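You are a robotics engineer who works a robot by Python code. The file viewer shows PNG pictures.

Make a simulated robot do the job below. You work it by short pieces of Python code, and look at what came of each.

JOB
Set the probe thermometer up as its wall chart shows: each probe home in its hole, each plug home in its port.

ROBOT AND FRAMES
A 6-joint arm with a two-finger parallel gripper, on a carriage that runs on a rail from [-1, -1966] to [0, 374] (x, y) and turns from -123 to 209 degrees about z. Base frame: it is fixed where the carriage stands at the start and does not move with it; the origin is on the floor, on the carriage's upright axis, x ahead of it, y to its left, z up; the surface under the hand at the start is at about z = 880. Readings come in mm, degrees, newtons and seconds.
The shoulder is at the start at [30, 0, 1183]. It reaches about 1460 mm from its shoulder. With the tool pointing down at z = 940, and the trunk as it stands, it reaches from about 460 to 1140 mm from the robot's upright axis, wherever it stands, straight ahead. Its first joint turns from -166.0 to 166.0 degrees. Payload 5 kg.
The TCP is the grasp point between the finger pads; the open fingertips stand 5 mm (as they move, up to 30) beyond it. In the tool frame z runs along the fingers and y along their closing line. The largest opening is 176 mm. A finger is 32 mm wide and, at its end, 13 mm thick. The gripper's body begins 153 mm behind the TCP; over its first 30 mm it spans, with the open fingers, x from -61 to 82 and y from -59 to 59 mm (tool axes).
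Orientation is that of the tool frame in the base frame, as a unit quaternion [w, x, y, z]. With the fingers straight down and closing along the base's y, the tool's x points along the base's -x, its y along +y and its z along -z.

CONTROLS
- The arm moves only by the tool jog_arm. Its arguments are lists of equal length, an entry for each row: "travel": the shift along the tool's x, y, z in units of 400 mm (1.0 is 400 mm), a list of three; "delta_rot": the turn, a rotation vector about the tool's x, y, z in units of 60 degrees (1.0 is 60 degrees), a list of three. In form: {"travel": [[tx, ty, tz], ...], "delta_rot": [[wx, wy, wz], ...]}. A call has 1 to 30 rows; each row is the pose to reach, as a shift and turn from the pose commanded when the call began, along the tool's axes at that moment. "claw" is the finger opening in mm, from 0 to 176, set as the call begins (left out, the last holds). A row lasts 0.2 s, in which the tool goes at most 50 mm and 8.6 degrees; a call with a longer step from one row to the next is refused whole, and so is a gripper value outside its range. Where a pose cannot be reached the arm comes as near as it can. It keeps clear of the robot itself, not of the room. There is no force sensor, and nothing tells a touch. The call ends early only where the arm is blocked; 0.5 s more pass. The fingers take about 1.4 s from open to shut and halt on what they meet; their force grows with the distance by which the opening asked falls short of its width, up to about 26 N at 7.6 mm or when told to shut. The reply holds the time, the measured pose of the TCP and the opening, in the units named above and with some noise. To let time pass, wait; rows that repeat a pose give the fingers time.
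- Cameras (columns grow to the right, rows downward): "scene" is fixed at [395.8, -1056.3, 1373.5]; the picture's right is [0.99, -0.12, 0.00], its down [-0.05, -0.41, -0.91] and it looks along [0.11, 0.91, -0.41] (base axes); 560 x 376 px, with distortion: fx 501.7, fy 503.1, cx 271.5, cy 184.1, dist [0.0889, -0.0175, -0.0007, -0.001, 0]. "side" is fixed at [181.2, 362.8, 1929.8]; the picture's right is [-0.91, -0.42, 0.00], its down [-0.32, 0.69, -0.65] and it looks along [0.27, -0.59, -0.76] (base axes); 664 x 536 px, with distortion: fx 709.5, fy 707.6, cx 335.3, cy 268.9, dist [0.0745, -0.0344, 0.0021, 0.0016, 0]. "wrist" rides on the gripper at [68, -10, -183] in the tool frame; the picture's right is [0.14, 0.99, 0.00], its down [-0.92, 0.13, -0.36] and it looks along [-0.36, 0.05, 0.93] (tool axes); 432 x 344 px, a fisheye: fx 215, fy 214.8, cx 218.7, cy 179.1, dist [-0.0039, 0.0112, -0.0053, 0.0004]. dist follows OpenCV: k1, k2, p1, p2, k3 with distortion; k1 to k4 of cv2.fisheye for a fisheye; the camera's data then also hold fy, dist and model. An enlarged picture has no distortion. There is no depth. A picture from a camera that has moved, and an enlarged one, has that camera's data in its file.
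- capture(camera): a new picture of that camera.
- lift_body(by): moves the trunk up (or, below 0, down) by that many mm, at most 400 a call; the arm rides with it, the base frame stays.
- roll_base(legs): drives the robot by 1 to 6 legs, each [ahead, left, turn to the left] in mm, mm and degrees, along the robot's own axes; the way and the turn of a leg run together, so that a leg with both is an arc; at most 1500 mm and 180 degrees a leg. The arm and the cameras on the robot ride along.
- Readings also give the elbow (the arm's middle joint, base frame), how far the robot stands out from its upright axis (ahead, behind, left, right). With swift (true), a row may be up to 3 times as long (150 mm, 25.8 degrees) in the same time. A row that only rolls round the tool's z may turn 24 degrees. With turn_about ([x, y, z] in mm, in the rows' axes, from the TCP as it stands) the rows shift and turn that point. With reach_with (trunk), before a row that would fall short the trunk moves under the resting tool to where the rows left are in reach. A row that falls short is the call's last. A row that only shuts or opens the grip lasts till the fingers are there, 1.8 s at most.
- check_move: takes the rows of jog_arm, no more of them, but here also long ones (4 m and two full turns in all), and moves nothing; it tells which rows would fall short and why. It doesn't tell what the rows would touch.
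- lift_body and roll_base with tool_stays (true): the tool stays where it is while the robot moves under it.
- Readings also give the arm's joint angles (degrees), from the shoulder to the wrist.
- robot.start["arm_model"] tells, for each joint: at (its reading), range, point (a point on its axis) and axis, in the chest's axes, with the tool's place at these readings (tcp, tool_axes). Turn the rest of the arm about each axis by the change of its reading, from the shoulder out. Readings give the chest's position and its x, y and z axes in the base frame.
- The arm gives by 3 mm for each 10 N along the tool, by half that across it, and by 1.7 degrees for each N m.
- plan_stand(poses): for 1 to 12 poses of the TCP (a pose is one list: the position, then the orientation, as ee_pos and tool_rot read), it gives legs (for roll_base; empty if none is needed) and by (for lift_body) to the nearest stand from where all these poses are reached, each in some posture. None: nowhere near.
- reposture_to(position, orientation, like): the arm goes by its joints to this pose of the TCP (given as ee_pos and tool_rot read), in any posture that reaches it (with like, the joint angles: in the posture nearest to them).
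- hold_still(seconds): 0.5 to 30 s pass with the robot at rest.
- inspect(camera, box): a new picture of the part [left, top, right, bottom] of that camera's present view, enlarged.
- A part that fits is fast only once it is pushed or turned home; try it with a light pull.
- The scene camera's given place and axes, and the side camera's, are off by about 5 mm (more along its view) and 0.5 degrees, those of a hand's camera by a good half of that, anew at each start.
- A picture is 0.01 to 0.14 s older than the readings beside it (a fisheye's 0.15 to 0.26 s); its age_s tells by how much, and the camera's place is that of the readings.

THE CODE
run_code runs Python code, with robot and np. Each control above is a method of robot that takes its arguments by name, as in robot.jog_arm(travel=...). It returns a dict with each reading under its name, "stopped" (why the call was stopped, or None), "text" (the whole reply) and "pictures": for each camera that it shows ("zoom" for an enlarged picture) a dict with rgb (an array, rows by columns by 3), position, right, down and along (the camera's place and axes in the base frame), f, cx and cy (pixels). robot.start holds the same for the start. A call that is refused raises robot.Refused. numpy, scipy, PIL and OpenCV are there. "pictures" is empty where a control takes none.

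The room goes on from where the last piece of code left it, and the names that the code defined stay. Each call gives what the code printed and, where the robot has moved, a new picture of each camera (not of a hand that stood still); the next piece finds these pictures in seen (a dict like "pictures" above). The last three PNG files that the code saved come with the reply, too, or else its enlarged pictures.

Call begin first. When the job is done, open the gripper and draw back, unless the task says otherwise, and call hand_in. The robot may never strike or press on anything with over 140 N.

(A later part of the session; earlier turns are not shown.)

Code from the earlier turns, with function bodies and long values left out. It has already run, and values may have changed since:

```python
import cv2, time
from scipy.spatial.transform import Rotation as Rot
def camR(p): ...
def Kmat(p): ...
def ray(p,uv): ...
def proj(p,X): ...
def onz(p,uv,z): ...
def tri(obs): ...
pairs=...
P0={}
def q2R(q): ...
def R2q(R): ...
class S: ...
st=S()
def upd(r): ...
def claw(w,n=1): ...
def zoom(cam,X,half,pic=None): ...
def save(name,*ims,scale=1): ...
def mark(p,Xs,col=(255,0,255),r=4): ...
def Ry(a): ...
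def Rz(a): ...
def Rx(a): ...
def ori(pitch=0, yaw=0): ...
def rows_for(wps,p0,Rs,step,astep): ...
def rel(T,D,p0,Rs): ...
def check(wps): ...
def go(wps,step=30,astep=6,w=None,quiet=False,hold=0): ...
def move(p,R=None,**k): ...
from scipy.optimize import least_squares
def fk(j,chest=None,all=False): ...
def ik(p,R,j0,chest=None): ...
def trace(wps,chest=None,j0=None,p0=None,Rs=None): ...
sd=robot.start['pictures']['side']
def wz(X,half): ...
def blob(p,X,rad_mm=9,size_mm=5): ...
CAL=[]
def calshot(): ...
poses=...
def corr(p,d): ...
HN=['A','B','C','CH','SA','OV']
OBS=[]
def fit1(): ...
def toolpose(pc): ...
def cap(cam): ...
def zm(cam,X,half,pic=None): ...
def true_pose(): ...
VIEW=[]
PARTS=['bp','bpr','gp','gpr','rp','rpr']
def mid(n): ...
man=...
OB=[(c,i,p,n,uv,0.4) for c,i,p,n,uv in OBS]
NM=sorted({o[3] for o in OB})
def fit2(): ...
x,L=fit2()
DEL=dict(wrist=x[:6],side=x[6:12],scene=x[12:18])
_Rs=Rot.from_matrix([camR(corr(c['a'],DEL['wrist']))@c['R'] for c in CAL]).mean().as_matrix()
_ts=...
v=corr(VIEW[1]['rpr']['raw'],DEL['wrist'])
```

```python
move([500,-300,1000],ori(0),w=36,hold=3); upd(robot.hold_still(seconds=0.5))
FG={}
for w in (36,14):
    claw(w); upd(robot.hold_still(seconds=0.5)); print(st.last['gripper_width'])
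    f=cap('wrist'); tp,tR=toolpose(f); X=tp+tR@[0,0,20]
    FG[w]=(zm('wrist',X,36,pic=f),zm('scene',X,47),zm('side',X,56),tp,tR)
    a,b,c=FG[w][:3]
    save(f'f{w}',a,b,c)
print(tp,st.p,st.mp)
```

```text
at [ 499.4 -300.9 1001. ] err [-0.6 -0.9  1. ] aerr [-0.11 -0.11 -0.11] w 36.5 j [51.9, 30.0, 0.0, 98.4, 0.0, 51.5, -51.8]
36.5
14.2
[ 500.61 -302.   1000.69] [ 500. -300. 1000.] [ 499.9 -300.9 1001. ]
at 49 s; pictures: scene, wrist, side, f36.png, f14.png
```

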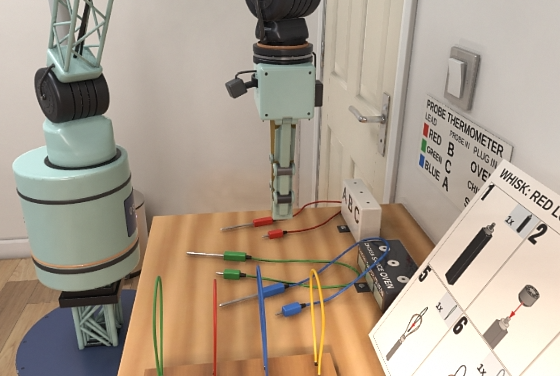

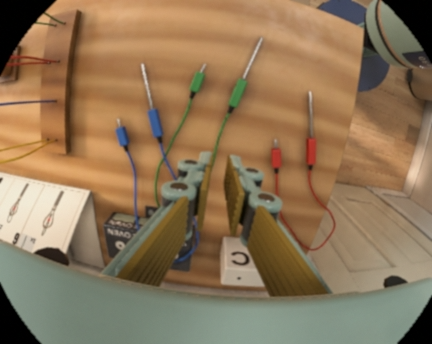

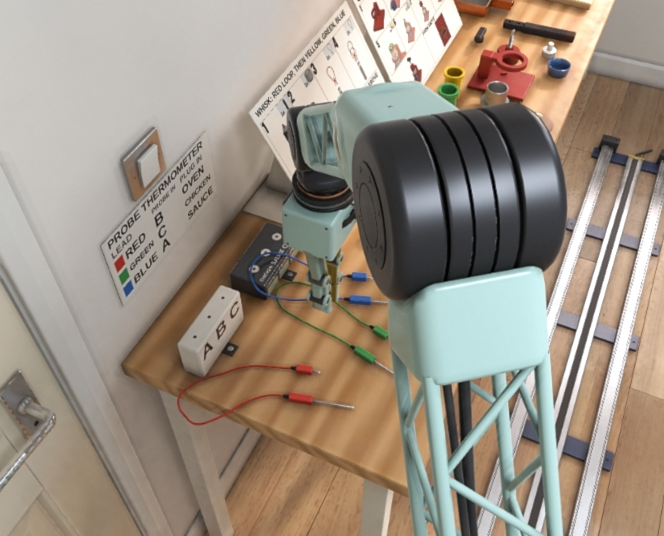

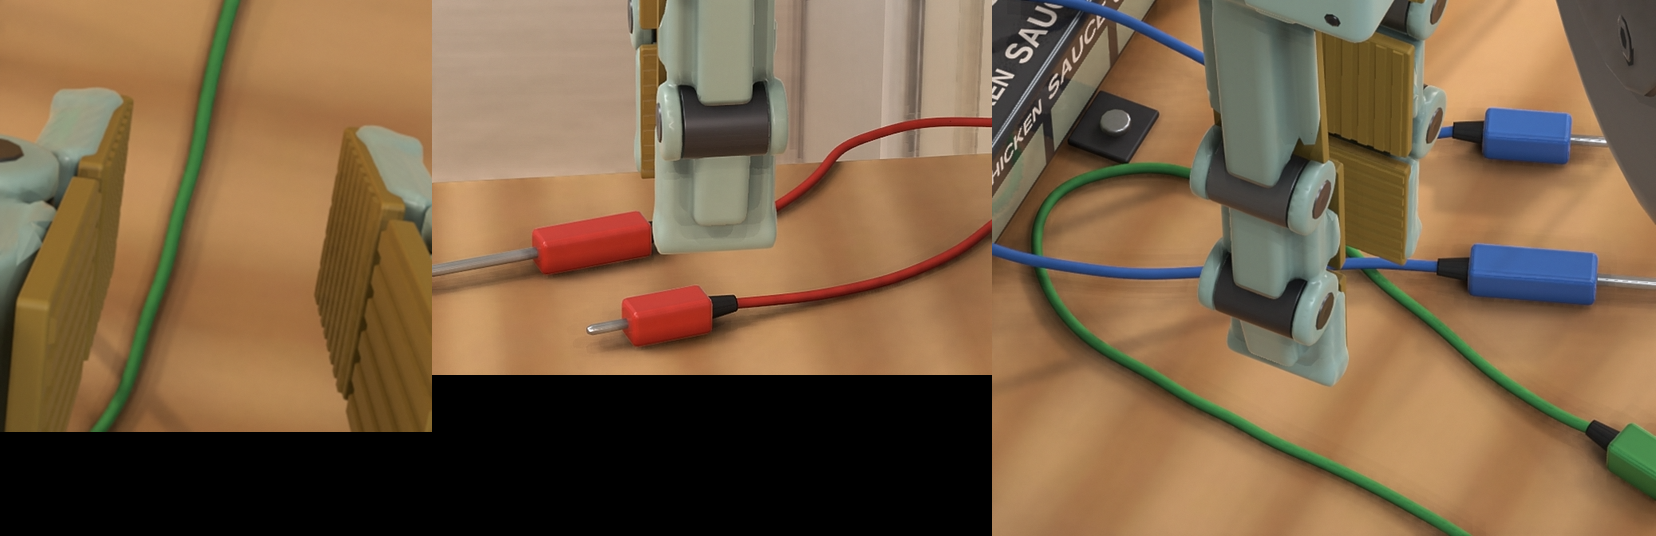

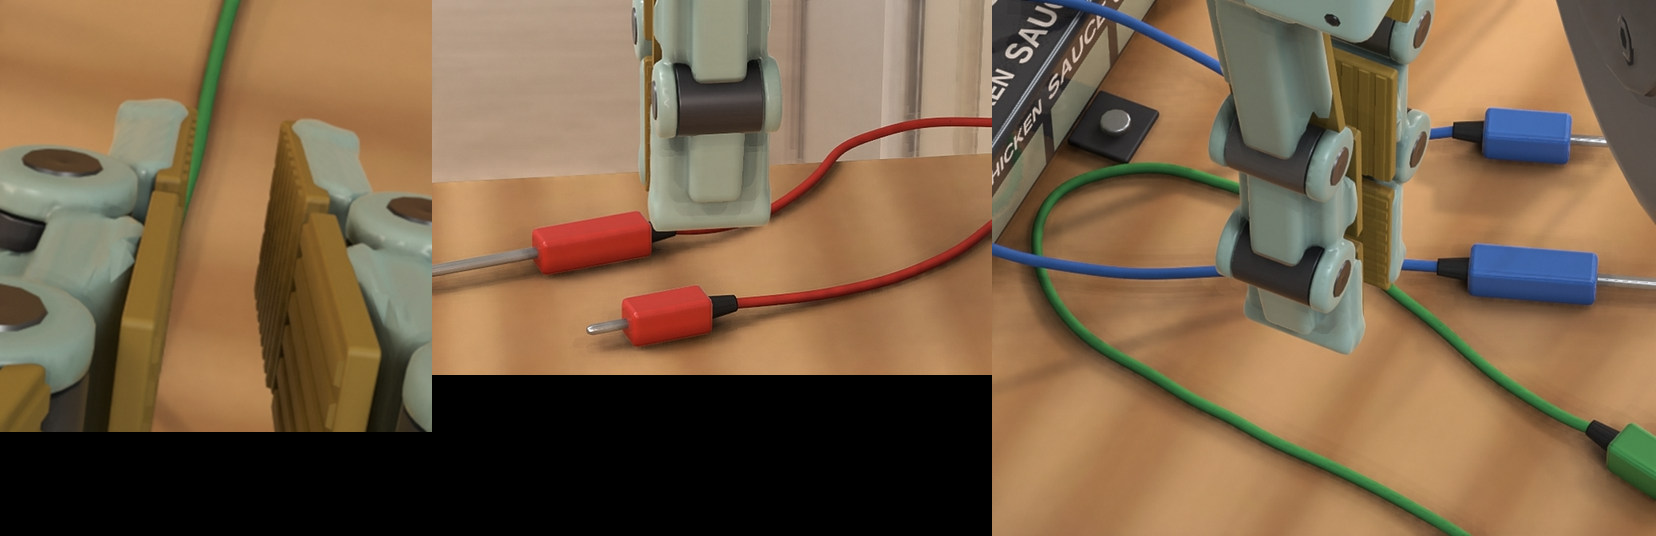

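```python
def tl(w,X): return FG[w][4].T@(X-FG[w][3])
a,b,c=FG[36][:3]
X,e=tri([(a,(132,97)),(c,(411,263))]);print(tl(36,X),e)
X,e=tri([(a,(346,128)),(b,(210,178))]);print(tl(36,X),e)
a,b,c=FG[14][:3]
X,e=tri([(a,(196,109)),(c,(394,289))]);print(tl(14,X),e)
def ontool(w,p,uv,ax,val):
    o,d=ray(p,uv); o=tl(w,o); d=FG[w][4].T@d; return o+d*(val-o[ax])/d[ax]
for uv in [(196,109),(283,121),(255,293)]: print(ontool(14,a,uv,2,26))
for uv in [(132,97),(346,128),(316,300)]: print(ontool(36,FG[36][0],uv,2,26))
for uv in [(654-432,231),(768-432,224)]: print('outer',ontool(14,b,uv,1,-20))
for uv in [(660-432,254),(773-432,247)]: print('outer36',ontool(36,FG[36][1],uv,1,-31))
```

```text
[ 16.95 -16.94  27.43] [0.22, 0.22]
[16.98 20.02 26.48] [0.35, 0.35]
[16.55 -5.88 26.91] [0.26, 0.26]
[16.51 -5.87 26.  ]
[16.48  9.11 26.  ]
[-15.59   9.05  26.  ]
[ 17.08 -16.87  26.  ]
[16.75 19.97 26.  ]
[-15.43  20.14  26.  ]
outer [ 18.57 -20.    22.79]
outer [-13.75 -20.    22.64]
outer36 [ 18.2  -31.    24.26]
outer36 [-13.5  -31.    24.12]
at 49 s; pictures: none, as the robot has not moved
```

```python
FT=np.array([0.8,1.6,26.8]); TABLE=881.6
pts=[onz(corr(sd,DEL['side']),uv,884) for uv in [(292,369),(270,366),(248,365),(225,371),(205,377),(188,387),(178,398),(181,412),(193,423),(210,421),(230,411),(250,401),(270,396),(284,397)]]
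print('cable',np.linalg.norm(np.diff(pts,axis=0),axis=1).sum())
def servo(p,R,n=3,tol=0.35,step=20,verbose=True,atol=0.25):
    # bring the camera-derived tool pose to p,R
    for i in range(n+1):
        tp,tR=true_pose(); e=np.array(p)-tp; dR=R@tR.T; ea=np.degrees(Rot.from_matrix(dR).as_rotvec())
        if (np.linalg.norm(e)<tol and np.linalg.norm(ea)<atol) or i==n: break
        move(st.p+e,dR@st.R,quiet=True,step=step,hold=1)
    if verbose: print('servo',i,'true',tp,'err',e,'aerr',ea,'cmd-true',st.p-tp)
    return tp,tR
def grasp_pose(tip,d,kind,th=22,clear=1.5,back=None):
    d=np.array([d[0],d[1],0.]); d/=np.linalg.norm(d); yaw=np.degrees(np.arctan2(-d[1],-d[0]))
    R=ori(-th,yaw); face=np.array(tip)-d*(14 if kind=='plug' else 70)
    if back is None: back=3 if kind=='plug' else 5
    F=face-d*(back+16*np.cos(np.radians(th))); F[2]=TABLE+clear+16*np.sin(np.radians(th))
    return F-R@FT,R
def padpts(tp,tR,w):
    return [tp+tR@(FT+[sx*16,sy*w/2,0]) for sx in (1,-1) for sy in (1,-1)]
gp,gR=grasp_pose(L['bp_tip'],L['bp_tip']-L['bp_tail'],'plug'); print(gp)
check([(gp+[0,0,90],gR),(gp,gR)])
go([(gp+[0,0,90],gR)],w=36); move(gp+[0,0,25],step=20)
tp,tR=servo(gp+[0,0,25],gR)
X=mid('bp'); a=zm('wrist',X,40); b=zm('scene',X+[0,0,10],47); c=zm('side',X,56)
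pp=padpts(gp,gR,36)+[L['bp_tip'],L['bp_tail']]
save('h',mark(a,pp),mark(b,pp),mark(c,pp))
```

```text
cable 422.87539534562023
[ 510.35 -439.98  913.64]
every row is in reach
at [ 511.7 -441.7 1004.5] err [ 1.35 -1.72  0.86] aerr [ 0.59 -0.17 -0.14] w 36.6 j [49.6, 44.0, 0.0, 73.0, -20.9, 73.1, -60.4]
at [ 510.3 -439.4  938.7] err [-0.05  0.58  0.06] aerr [-0.    0.21  0.19] w 36.6 j [49.3, 46.3, 0.0, 76.9, -22.3, 67.1, -57.4]
servo 3 true [ 509.61 -440.47  938.05] err [0.74 0.49 0.59] aerr [0.07 0.04 0.44] cmd-true [ 0.26 -0.56  1.02]
at 53 s; pictures: scene, wrist, side, h.png
```

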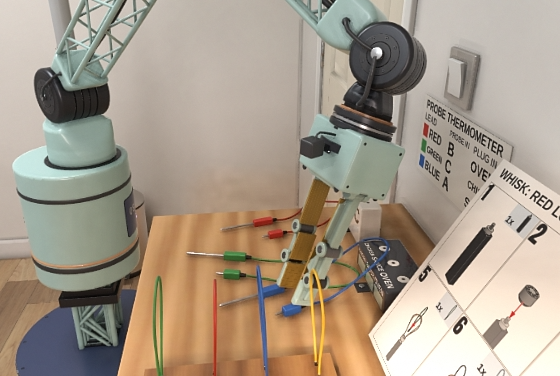

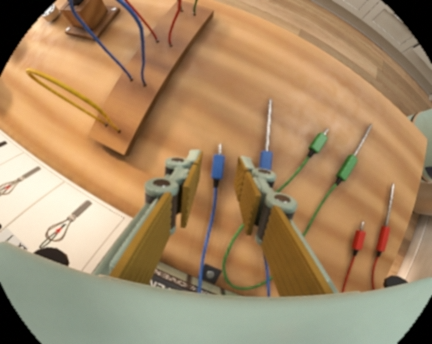

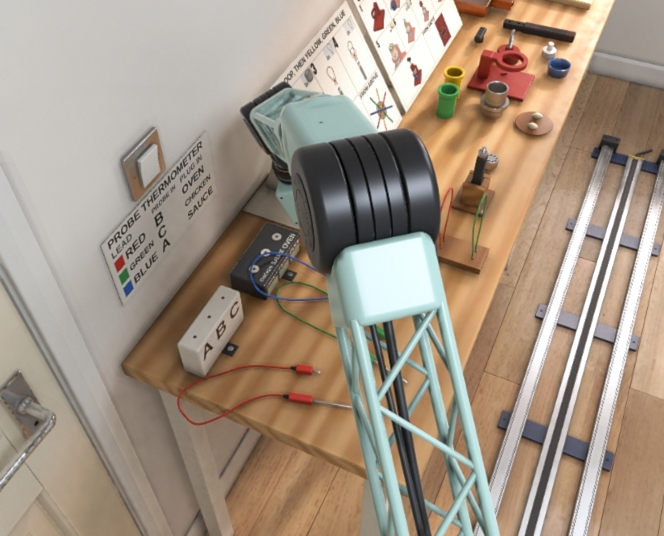

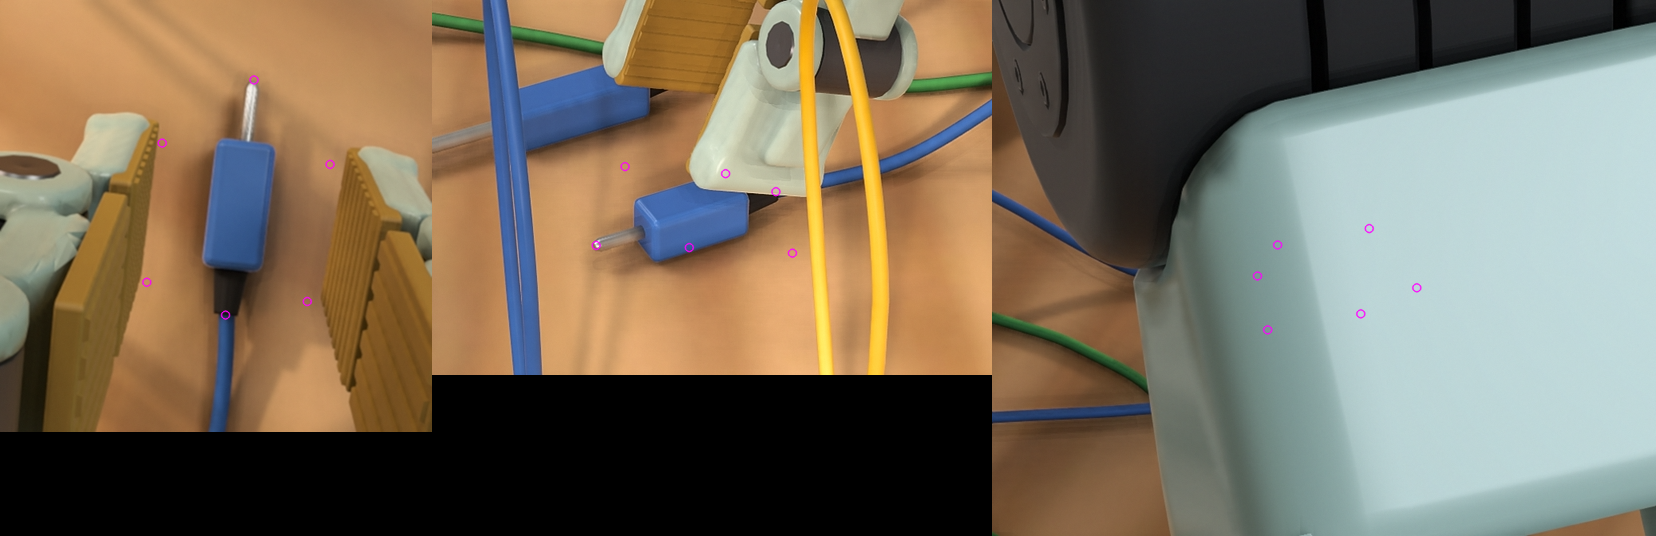

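```python
move(st.p+[0,0,-21],step=10,hold=2); tp,tR=true_pose(); print(tp-gp)
move(st.p+(gp-tp),step=5,hold=2); tp,tR=true_pose(); print(tp-gp, np.array(padpts(tp,tR,14)))
claw(20); r=claw(0); upd(robot.hold_still(seconds=0.5)); print(st.last['gripper_width'])
f=cap('wrist'); tp,tR=toolpose(f); print(tp-gp)
X=mid('bp'); a=zm('wrist',X,40); b=zm('scene',X+[0,0,10],47)
pp=padpts(tp,tR,14)+[L['bp_tip'],L['bp_tail']]
save('h',mark(a,pp),mark(b,pp),scale=1.5)
```

```text
at [ 507.8 -440.7  918.8] err [-2.07  0.32  0.73] aerr [-0.19  0.02 -0.15] w 36.6 j [49.4, 47.3, 0.0, 77.4, -22.4, 65.8, -56.6]
[ 0.1  -1.12  5.22]
at [ 508.2 -440.7  913.1] err [-1.57 -0.79  0.25] aerr [-0.19  0.02 -0.15] w 36.1 j [49.4, 47.4, 0.0, 77.8, -22.5, 65.2, -56.3]
[-1.79  0.72 -0.07] [[ 481.52 -439.18  895.04]
 [ 485.92 -452.47  895.05]
 [ 509.67 -429.86  883.01]
 [ 514.07 -443.14  883.02]]
13.2
[-1.15  0.85 -0.67]
at 57 s; pictures: scene, wrist, side, h.png
```

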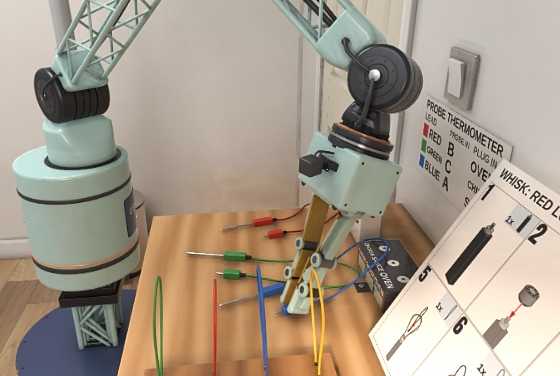

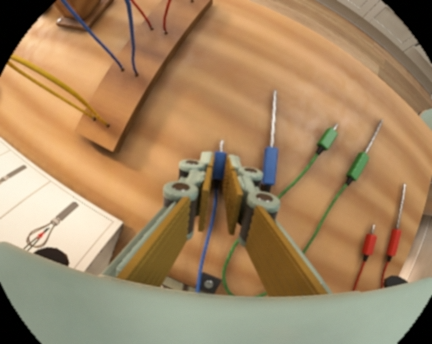

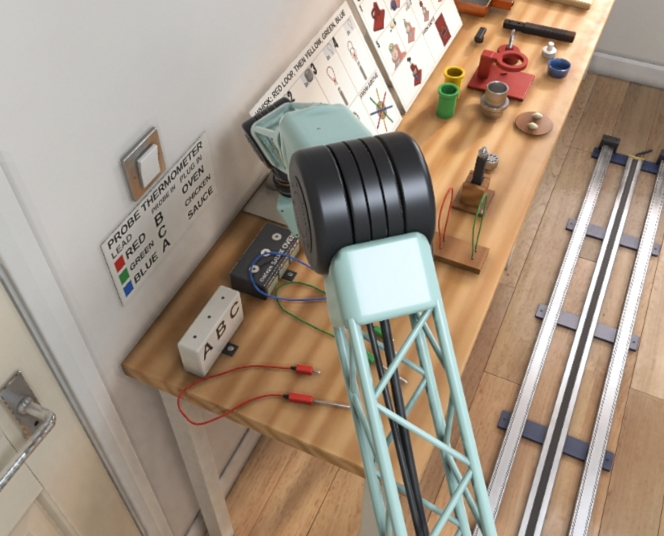

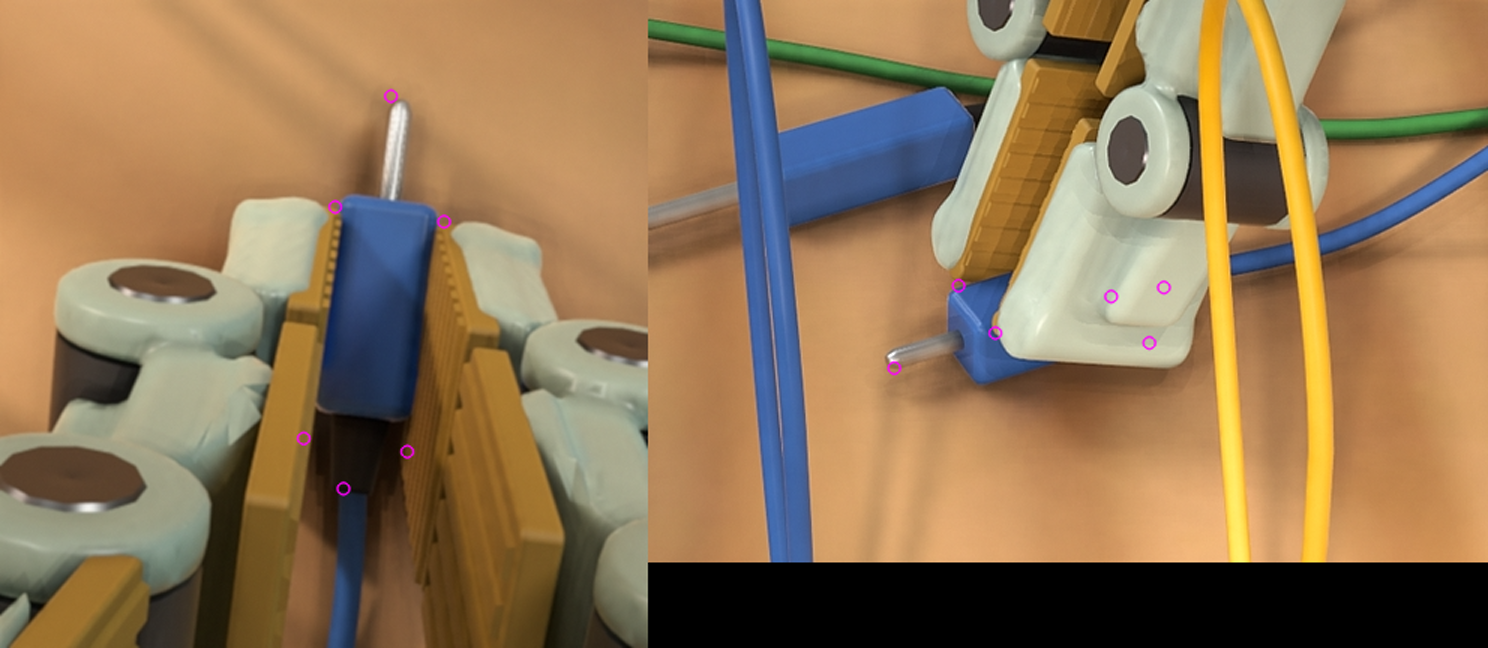

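```python
X,e=tri([(a,(402/1.5,100/1.5)),(b,((886-648)/1.5,360/1.5))]); print(X,e)
tip_t=tR.T@(X-tp); ax_t=tR.T@((L['bp_tip']-L['bp_tail'])/np.linalg.norm(L['bp_tip']-L['bp_tail'])); print(tip_t,ax_t)
go([(st.p+[0,0,30],st.R)],step=12)
go([([520,-420,990],ori(-10,5)),([545,-400,1020],ori(25,0))],step=20,astep=5)
```

```text
[ 468.88 -450.34  888.71] [0.47, 0.47]
[29.67  1.96 38.17] [ 0.93 -0.01  0.36]
at [ 509.  -441.1  942.1] err [-0.77 -1.19 -0.75] aerr [-0.06 -0.08 -0.16] w 13.2 j [49.5, 46.1, 0.0, 76.6, -22.0, 67.5, -57.5]
at [ 543.9 -400.6 1020.7] err [-1.1 -0.6  0.7] aerr [ 0.09 -0.29  0.14] w 12.7 j [61.9, 32.9, 0.0, 94.4, 32.1, 45.1, -83.5]
at 61 s; pictures: scene, wrist, side
```

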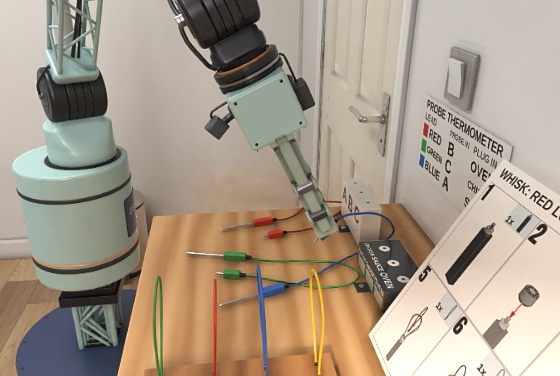

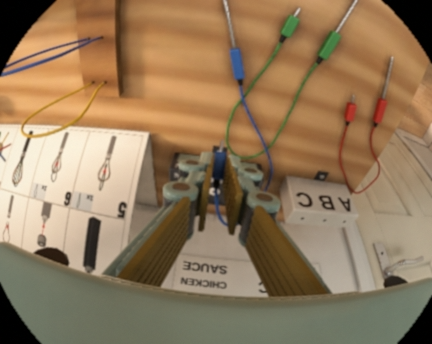

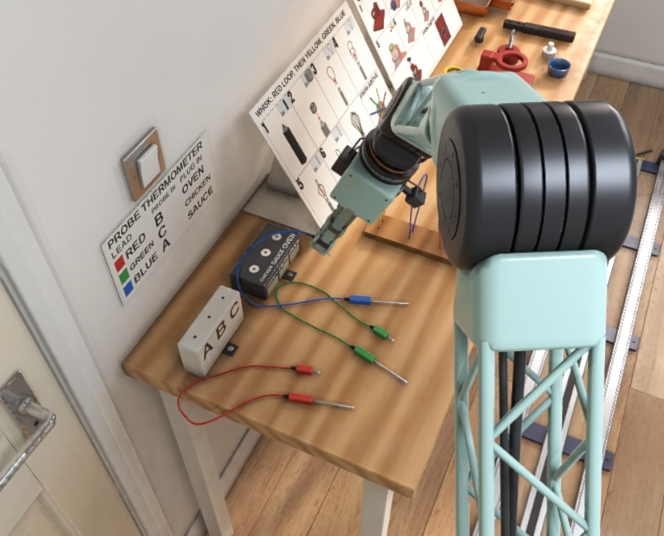

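```python
def ins_R(ax_t,yaw=0):
    R=ori(68,yaw); a=R@ax_t; v=np.cross(a,[0,0,-1]); ang=np.arcsin(np.linalg.norm(v))
    return Rot.from_rotvec(v/np.linalg.norm(v)*ang).as_matrix()@R
def pose_for(tipw,R): return np.array(tipw)-R@tip_t
Ri=ins_R(ax_t); H=L['SA']
wps=[(pose_for(H+[-70,0,60],ori(50)),ori(50)),(pose_for(H+[-35,0,45],Ri),Ri),(pose_for(H+[0,0,35],Ri),Ri)]
check(wps+[(pose_for(H+[0,0,-16],Ri),Ri)])
go(wps,step=15,astep=4,hold=2)
def look(X,half=(36,47,56),pts=None,name='h',scale=1):
    f=cap('wrist'); tp,tR=toolpose(f)
    a=zm('wrist',X,half[0],pic=f); b=zm('scene',X,half[1]); c=zm('side',X,half[2])
    P=[tp+tR@tip_t]+([] if pts is None else list(pts))
    save(name,mark(a,P,r=3),mark(b,P,r=3),mark(c,P,r=3),scale=scale)
    print('tip',P[0],'axis',tR@ax_t,'w',st.last['gripper_width'])
    return a,b,c,tp,tR
a,b,c,tp,tR=look(H+[0,0,30],pts=[H])
```

```text
every row is in reach
at [ 642.7 -396.8 1002. ] err [-0.54 -0.28 -1.3 ] aerr [0.07 0.39 0.07] w 12.7 j [66.4, 42.3, 0.0, 105.6, 97.9, 59.5, -145.0]
tip [ 668.78 -393.46  962.22] axis [-0.01 -0.   -1.  ] w 12.7
at 65 s; pictures: scene, wrist, side, h.png
```

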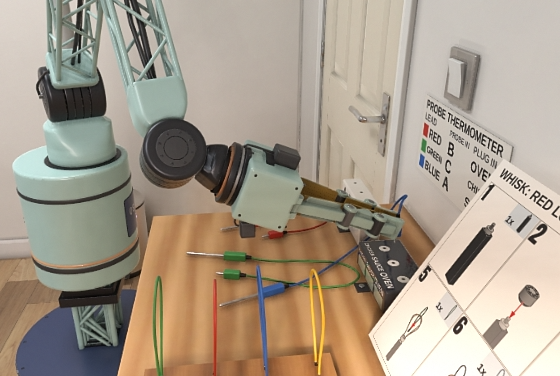

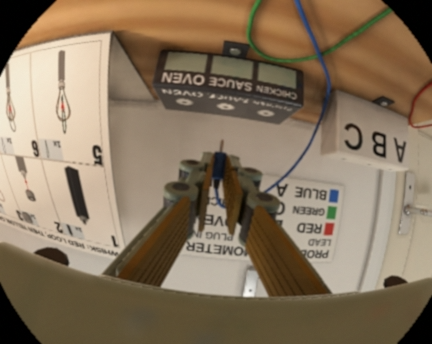

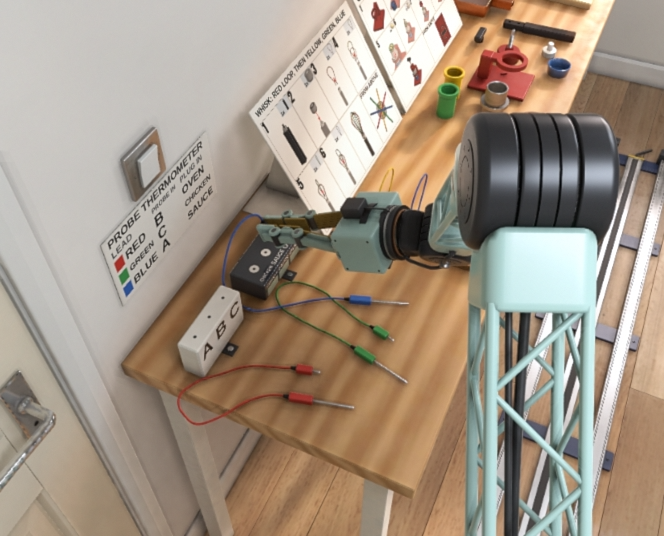

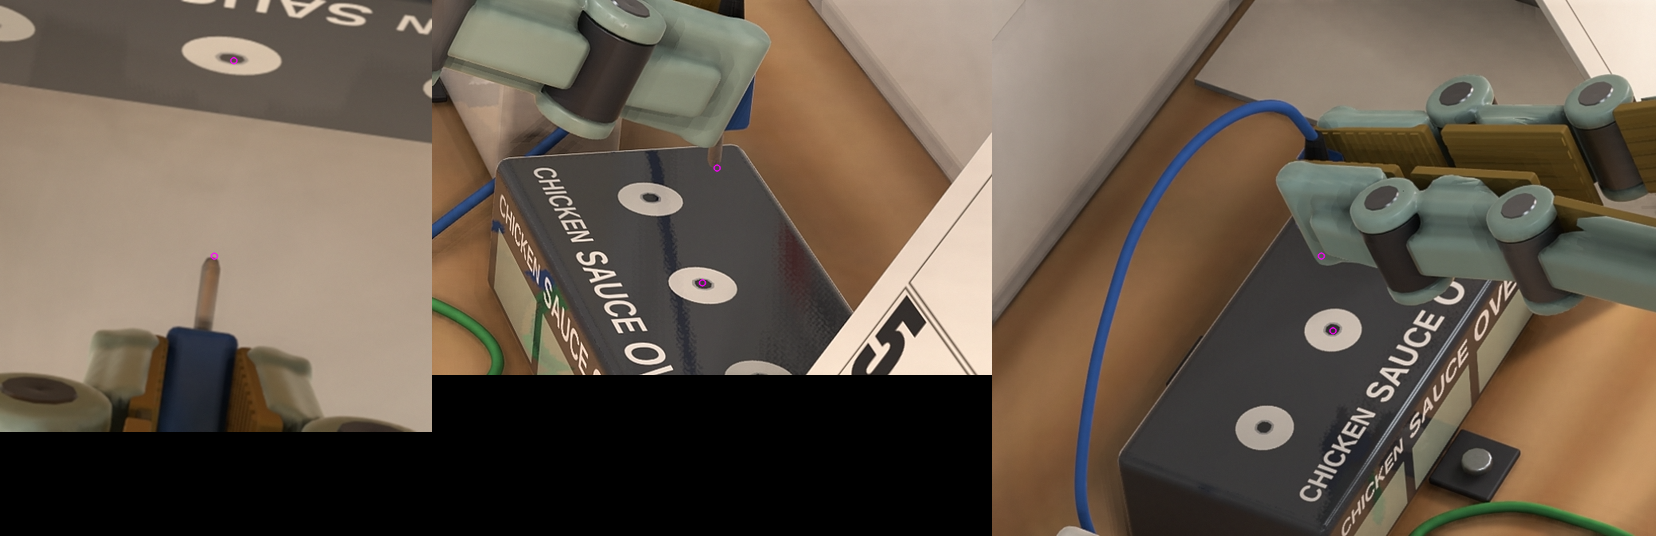

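```python
X,e=tri([(a,(211,257)),(b,(283,168))]); print(X,e, tR.T@(X-tp)-tip_t); tip_t=tR.T@(X-tp)
def tip_to(T,n=3,tol=0.35,step=10):
    for i in range(n+1):
        tp,tR=true_pose(); e=np.array(T)-(tp+tR@tip_t); print('  tip err',e,'read-cmd',st.mp-st.p,'true-cmd',tp-st.p)
        if np.linalg.norm(e[:2])<tol and abs(e[2])<0.8 or i==n: break
        move(st.p+e,quiet=True,step=step,hold=3)
    return e
tip_to(H+[0,0,8],n=1); tip_to(H+[0,0,3])
a,b,c,tp,tR=look(H+[0,0,5],pts=[H])
```

```text
[ 668.11 -394.03  962.57] [0.09, 0.09] [-0.08 -0.56 -0.76]
  tip err [ -0.13  -0.22 -27.79] read-cmd [-0.54 -0.28 -1.3 ] true-cmd [1.02 0.78 0.57]
  tip err [ 0.5   2.16 -0.97] read-cmd [ 0.79 -1.36 -0.41] true-cmd [ 0.26 -1.35  1.39]
  tip err [ 0.5   2.16 -5.97] read-cmd [ 0.79 -1.36 -0.41] true-cmd [ 0.26 -1.35  1.39]
  tip err [-0.03 -1.72  0.06] read-cmd [-0.31 -0.52  0.46] true-cmd [0.18 0.36 1.27]
  tip err [1.07 0.08 1.43] read-cmd [-0.58 -1.71 -0.39] true-cmd [-0.8   0.33 -0.11]
  tip err [-1.48  1.12 -1.11] read-cmd [ 0.75 -0.49 -0.33] true-cmd [ 0.63 -0.86  0.97]
tip [ 669.45 -395.37  930.88] axis [ 0. -0. -1.] w 12.7
at 69 s; pictures: scene, wrist, side, h.png
```

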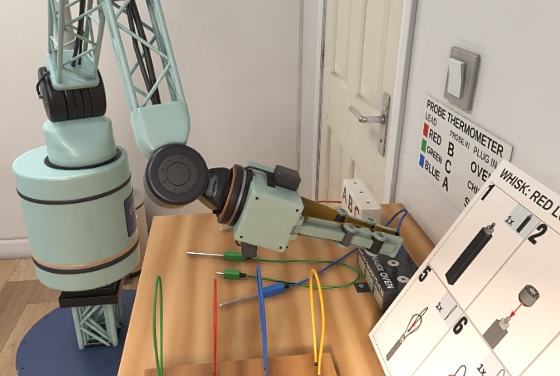

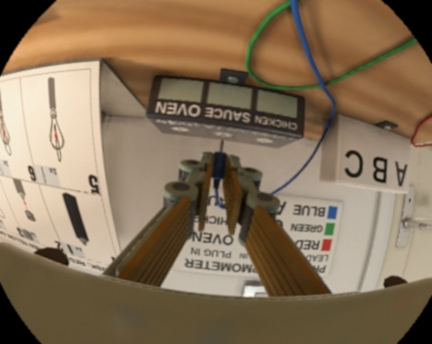

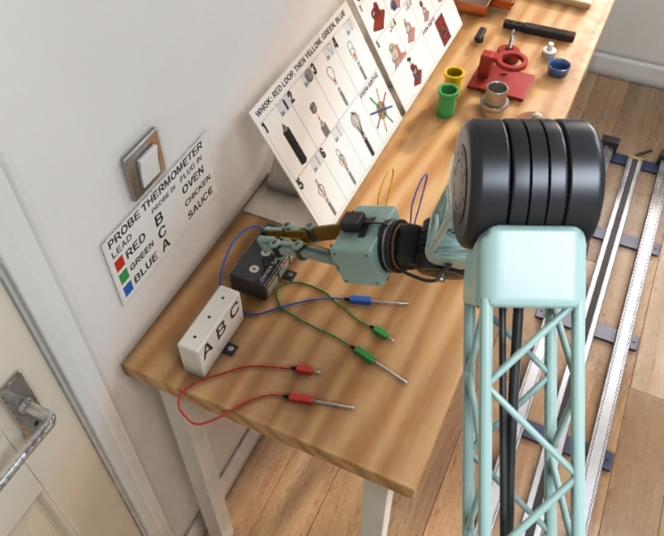

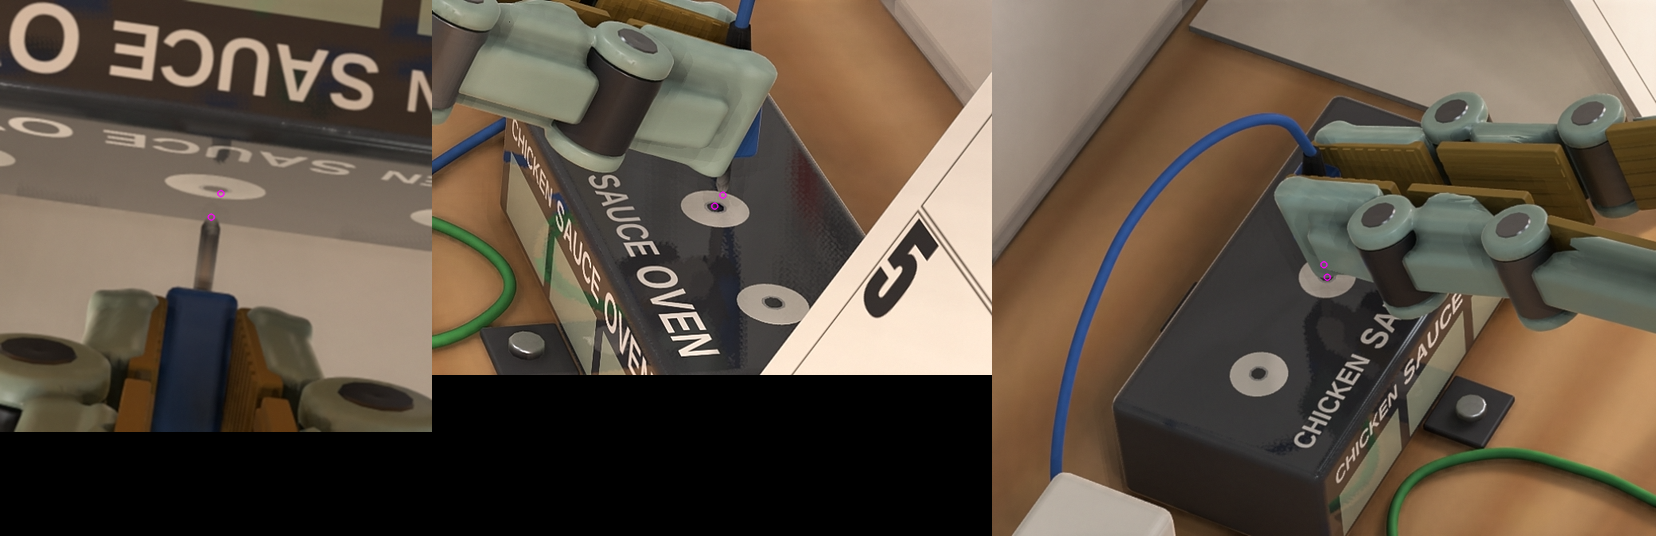

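```python
def disc(p,X,rad=8):
    # centre of the white ring round a port
    im=p['rgb'].astype(np.float32).mean(2); ang=np.linspace(0,2*np.pi,60)
    poly=proj(p,np.array(X)+np.c_[np.cos(ang),np.sin(ang),0*ang]*(rad+4)); return poly
def holepx(p,X):
    im=p['rgb'].astype(np.float32).mean(2); u,v=proj(p,X)[0]
    x0,y0=int(u-75),int(v-32); sub=cv2.GaussianBlur(im[y0:y0+64,x0:x0+150],(0,0),1)
    th=(np.percentile(sub,95)+np.percentile(sub,40))/2
    n,lab,stt,cen=cv2.connectedComponentsWithStats((sub>th).astype(np.uint8))
    k=min([i for i in range(1,n) if stt[i,4]>300],key=lambda i:np.hypot(*(cen[i]-[75,32])))
    cnt=max(cv2.findContours((lab==k).astype(np.uint8),cv2.RETR_EXTERNAL,cv2.CHAIN_APPROX_NONE)[0],key=len)
    el=cv2.fitEllipse(cnt); return np.array(el[0])+[x0,y0]
move(st.p+[0,0,2],quiet=True,hold=2)
for d in [(0,0,0),(0,0.3,0),(0,0.3,0),(0,0.3,0),(0,0.3,0),(-0.3,0,0),(-0.3,0,0),(-0.3,0,0),(0,-1,0),(0,1,0),(0,0,-1),(0,0,0)]:
    move(st.p+d,quiet=True,hold=2); f=cap('wrist'); tp,tR=toolpose(f); a=zm('wrist',H,36,pic=f)
    hp=holepx(a,H); o,dd=ray(a,hp); off=(H-o)-dd*((H-o)@dd)
    print(d,'read-cmd',st.mp-st.p,'true-cmd',tp-st.p,'tip-H',tp+tR@tip_t-H,'img off',off)
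```

```text
(0, 0, 0) read-cmd [ 0.75 -0.59  0.47] true-cmd [ 0.42 -0.57  0.07] tip-H [ 1.21 -0.85  5.18] img off [0.37 0.89 1.81]
(0, 0.3, 0) read-cmd [-1.65  0.21  0.37] true-cmd [-1.17 -0.03  1.21] tip-H [-0.36  0.1   6.34] img off [0.21 0.83 1.11]
(0, 0.3, 0) read-cmd [-1.25 -0.29  0.77] true-cmd [-0.77 -0.56  1.63] tip-H [ 0.05 -0.14  6.76] img off [0.28 1.27 1.46]
(0, 0.3, 0) read-cmd [-1.25 -0.59  0.67] true-cmd [-0.77 -0.81  1.51] tip-H [ 0.04 -0.08  6.64] img off [0.17 1.01 0.95]
(0, 0.3, 0) read-cmd [-1.25 -0.89  0.67] true-cmd [-0.77 -1.11  1.52] tip-H [ 0.04 -0.07  6.65] img off [0.18 0.99 0.98]
(-0.3, 0, 0) read-cmd [-0.95 -0.89  0.67] true-cmd [-0.47 -1.11  1.51] tip-H [ 0.04 -0.08  6.64] img off [0.17 1.   0.97]
(-0.3, 0, 0) read-cmd [-0.65 -0.29  0.17] true-cmd [-0.17 -0.59  1.01] tip-H [0.04 0.45 6.14] img off [0.06 1.35 0.54]
(-0.3, 0, 0) read-cmd [ 0.15  0.21 -0.43] true-cmd [-0.07  0.44  0.05] tip-H [-0.13  1.39  5.19] img off [0.4  0.12 1.82]
(0, -1, 0) read-cmd [-1.15  0.51  0.87] true-cmd [-0.28  0.88  0.03] tip-H [-0.39  0.84  5.14] img off [0.41 0.03 1.81]
(0, 1, 0) read-cmd [-0.65 -0.59 -0.53] true-cmd [ 0.11  0.82 -0.24] tip-H [-0.01  1.79  4.87] img off [ 0.44 -0.34  1.87]
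(0, 0, -1) read-cmd [-0.75 -0.69  0.37] true-cmd [0.01 0.82 0.67] tip-H [-0.1   1.79  4.78] img off [ 0.44 -0.31  1.88]
(0, 0, 0) read-cmd [-0.75 -0.69  0.37] true-cmd [0.01 0.82 0.67] tip-H [-0.1   1.79  4.78] img off [ 0.44 -0.32  1.89]
at 78 s; pictures: scene, wrist, side, 215_zoom.png, 218_zoom.png, 221_zoom.png
```

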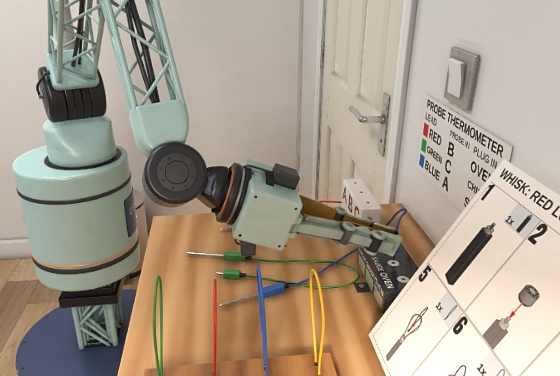

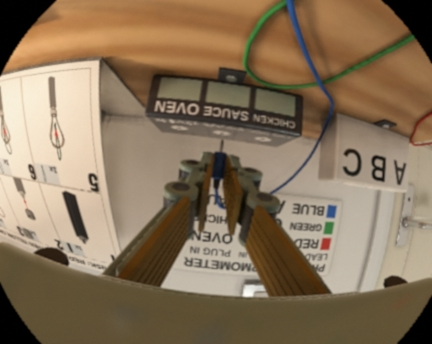

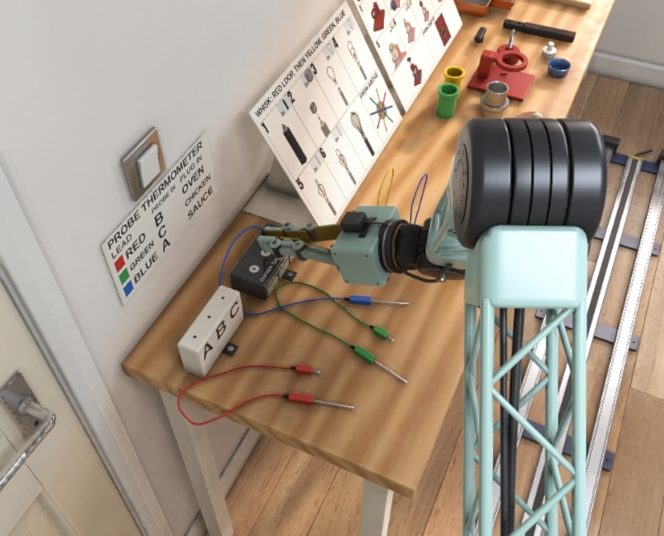

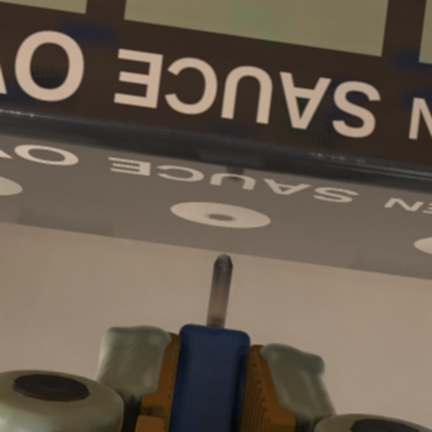

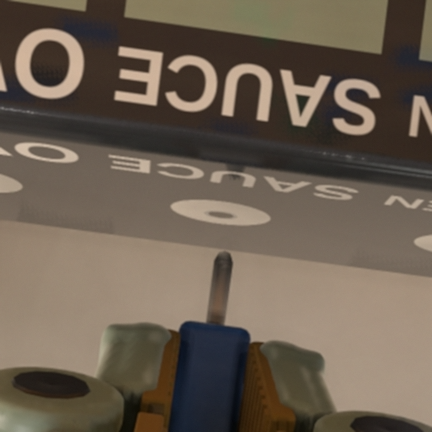

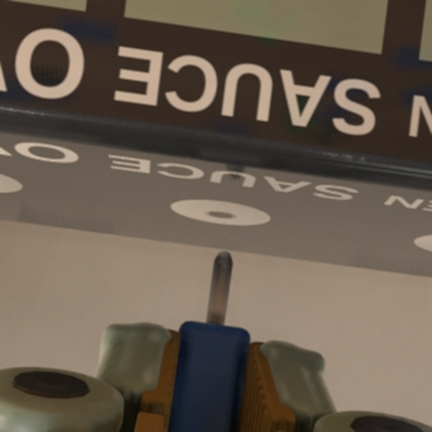

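```python
def wfix(H,port=True,half=36):
    # wrist zoom whose pose is shifted so that the hole lands where it is seen
    f=cap('wrist'); a=zm('wrist',H,half,pic=f)
    hp=holepx(a,H) if port else blob(a,H,3.5)[0]
    o,dd=ray(a,hp); off=(H-o)-dd*((H-o)@dd); a['position']=a['position']+off
    return a,off
def plumb(p,H,n=8,s=2):
    im=p['rgb'].copy()
    im=cv2.resize(im,None,fx=3,fy=3,interpolation=cv2.INTER_CUBIC)
    for k in range(n):
        u,v=proj(p,H+[0,0,s*k])[0]; cv2.circle(im,(int((u*3+1)*16),int((v*3+1)*16)),2*16,(255,0,255),-1,cv2.LINE_AA,4)
    u,v=proj(p,H+[0,0,8])[0]; x0=int(max(0,min(u*3-250,im.shape[1]-500))); y0=int(max(0,min(v*3-300,im.shape[0]-600)))
    return im[y0:y0+600,x0:x0+500],(x0,y0)
def align(H,port=True,side=False):
    a,off=wfix(H,port); tp,tR=toolpose(a); b=zm('scene',H+[0,0,10],47)
    i1,o1=plumb(a,H); i2,o2=plumb(b,H); ims=[i1,i2]; st.al=[(a,o1),(b,o2)]
    if side:
        c=zm('side',H+[0,0,10],56); i3,o3=plumb(c,H); ims.append(i3); st.al.append((c,o3))
    save('al',*ims); print('tip-H by wrist',tp+tR@tip_t-H,'off',off,'axis',tR@ax_t,'w',st.last['gripper_width']); return tp+tR@tip_t-H
def altri(*uvs):
    obs=[(p,((u-500*k+o[0]-1)/3,(v+o[1]-1)/3)) for k,((p,o),(u,v)) in enumerate(zip(st.al,uvs))]
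    return tri(obs)
move(st.p+[0,-1.3,-4.5],quiet=True,step=3,hold=2); align(H)
```

```text
tip-H by wrist [-1.88 -0.06  2.04] off [0.27 1.1  1.63] axis [ 0. -0. -1.] w 12.7
at 79 s; pictures: scene, wrist, side, al.png
```

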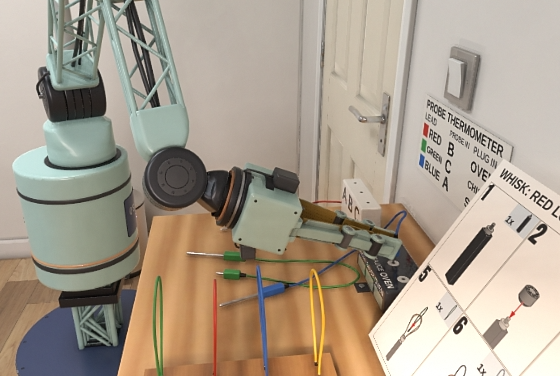

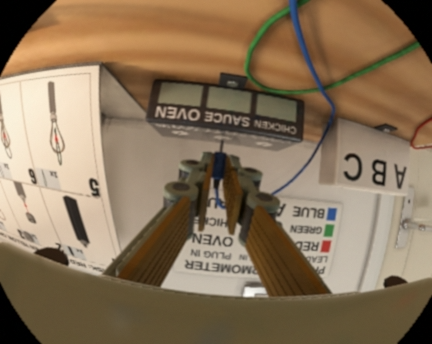

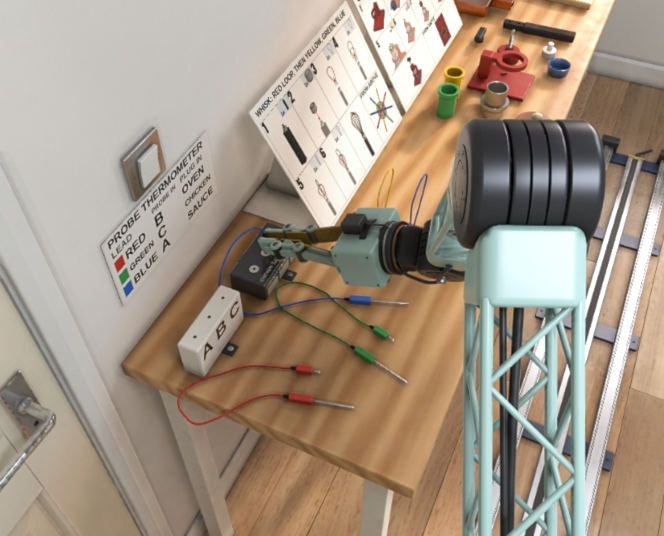

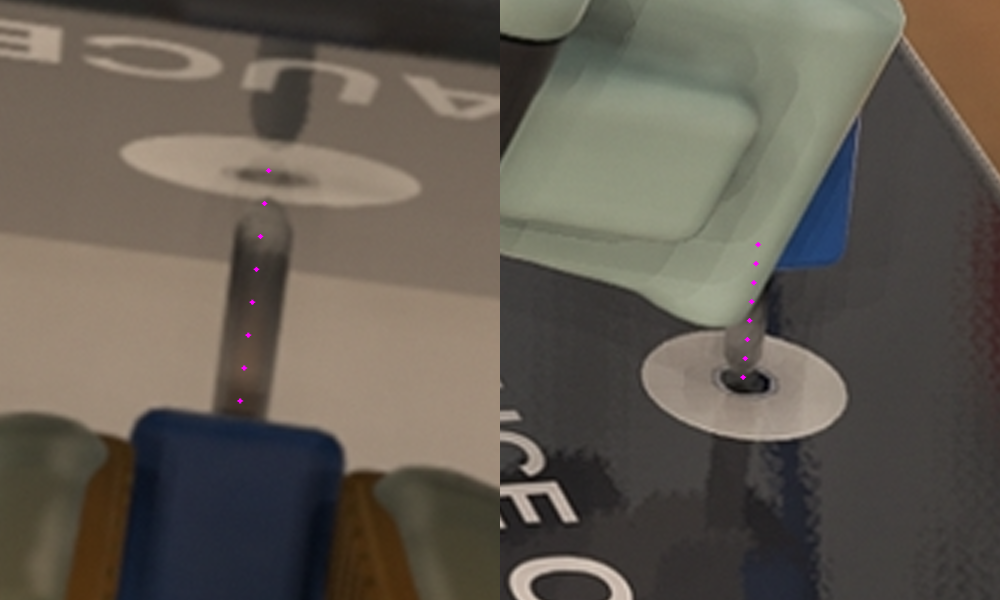

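```python
move(st.p+[0.3,0,-7],step=2,hold=2)
def look2(H,name='h',up=12,side=False):
    f=cap('wrist'); tp,tR=toolpose(f)
    a=zm('wrist',H+[0,0,up],36,pic=f); b=zm('scene',H+[0,0,up],47)
    ims=[a,b]+([zm('side',H+[0,0,up],56)] if side else [])
    save(name,*ims,scale=1 if side else 1.5); print('tip-H',tp+tR@tip_t-H,'true-cmd',tp-st.p,'read-cmd',st.mp-st.p,'axis',tR@ax_t,'w',st.last['gripper_width'])
    return a,b,tp,tR
_=look2(H)
```

```text
at [ 643.2 -398.3  961. ] err [-0.85 -1.99  0.47] aerr [-0.12 -0.09 -0.06] w 12.7 j [66.4, 45.5, 0.0, 106.1, 100.3, 60.4, -149.5]
tip-H [ 0.52 -1.14 -5.43] true-cmd [ 0.23 -0.76  1.9 ] read-cmd [-0.85 -1.99  0.47] axis [ 0. -0. -1.] w 12.7
at 80 s; pictures: scene, wrist, side, h.png
```

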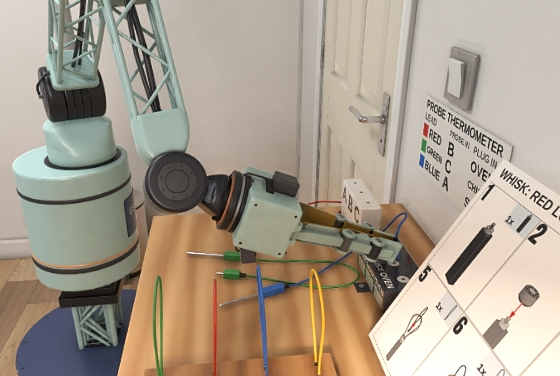

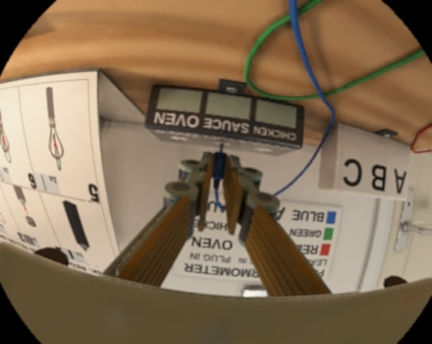

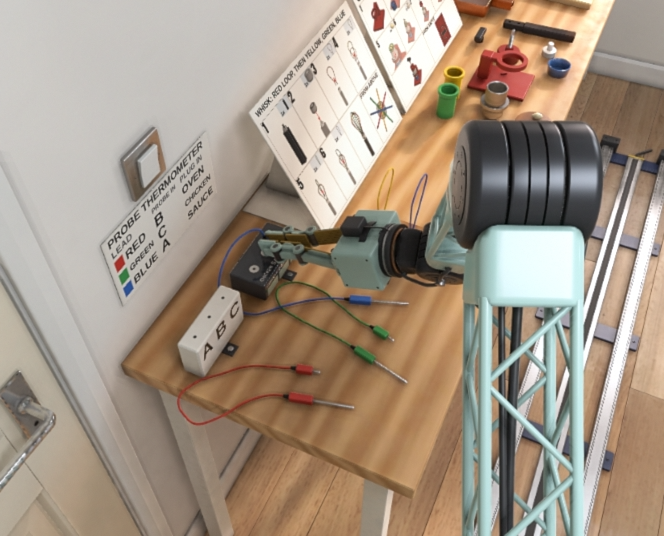

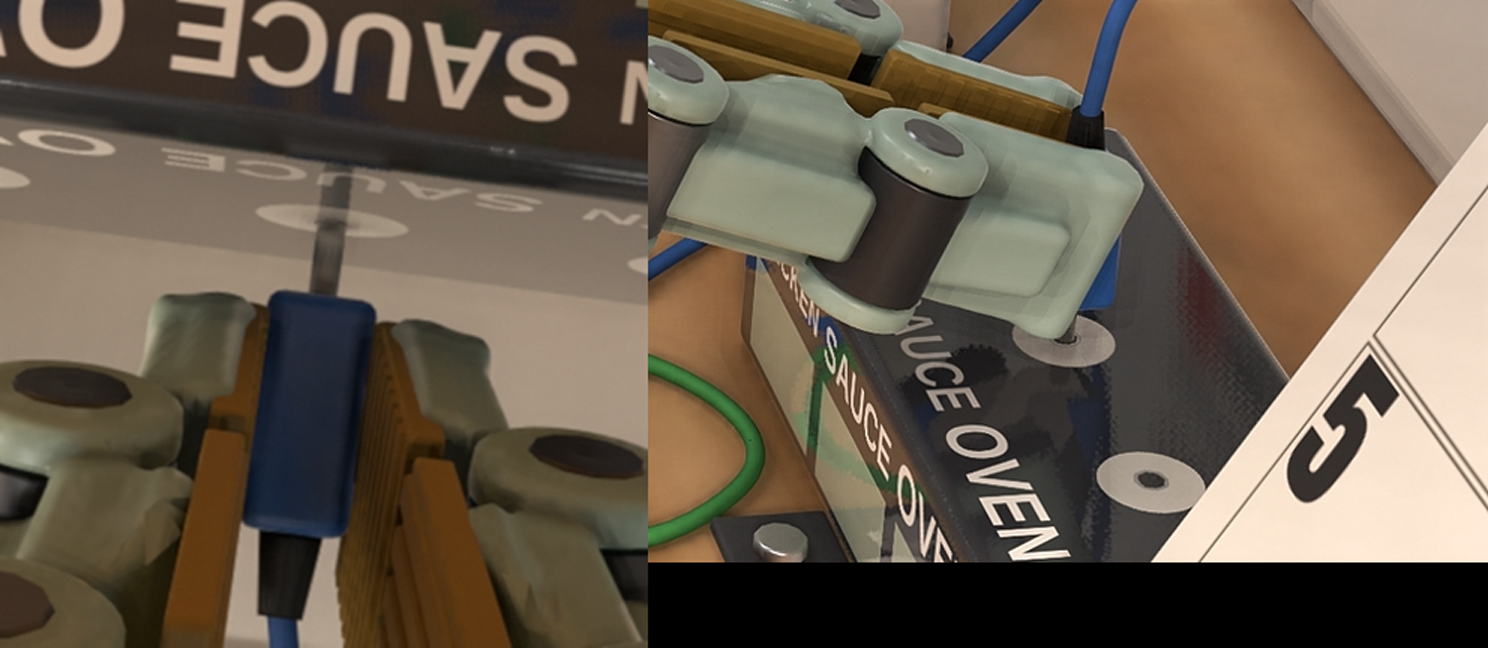

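```python
move(st.p+[0,0,-10.5],step=2,hold=2); _=look2(H)
```

```text
at [ 642.8 -397.2  951.8] err [-1.25 -0.89  1.77] aerr [-0.12 -0.43 -0.06] w 12.7 j [66.5, 46.3, 0.0, 106.1, 100.6, 60.8, -150.3]
tip-H [  0.09  -1.09 -14.93] true-cmd [-0.37 -0.75  2.8 ] read-cmd [-1.25 -0.89  1.77] axis [ 0.01 -0.   -1.  ] w 12.7
at 82 s; pictures: scene, wrist, side, h.png
```

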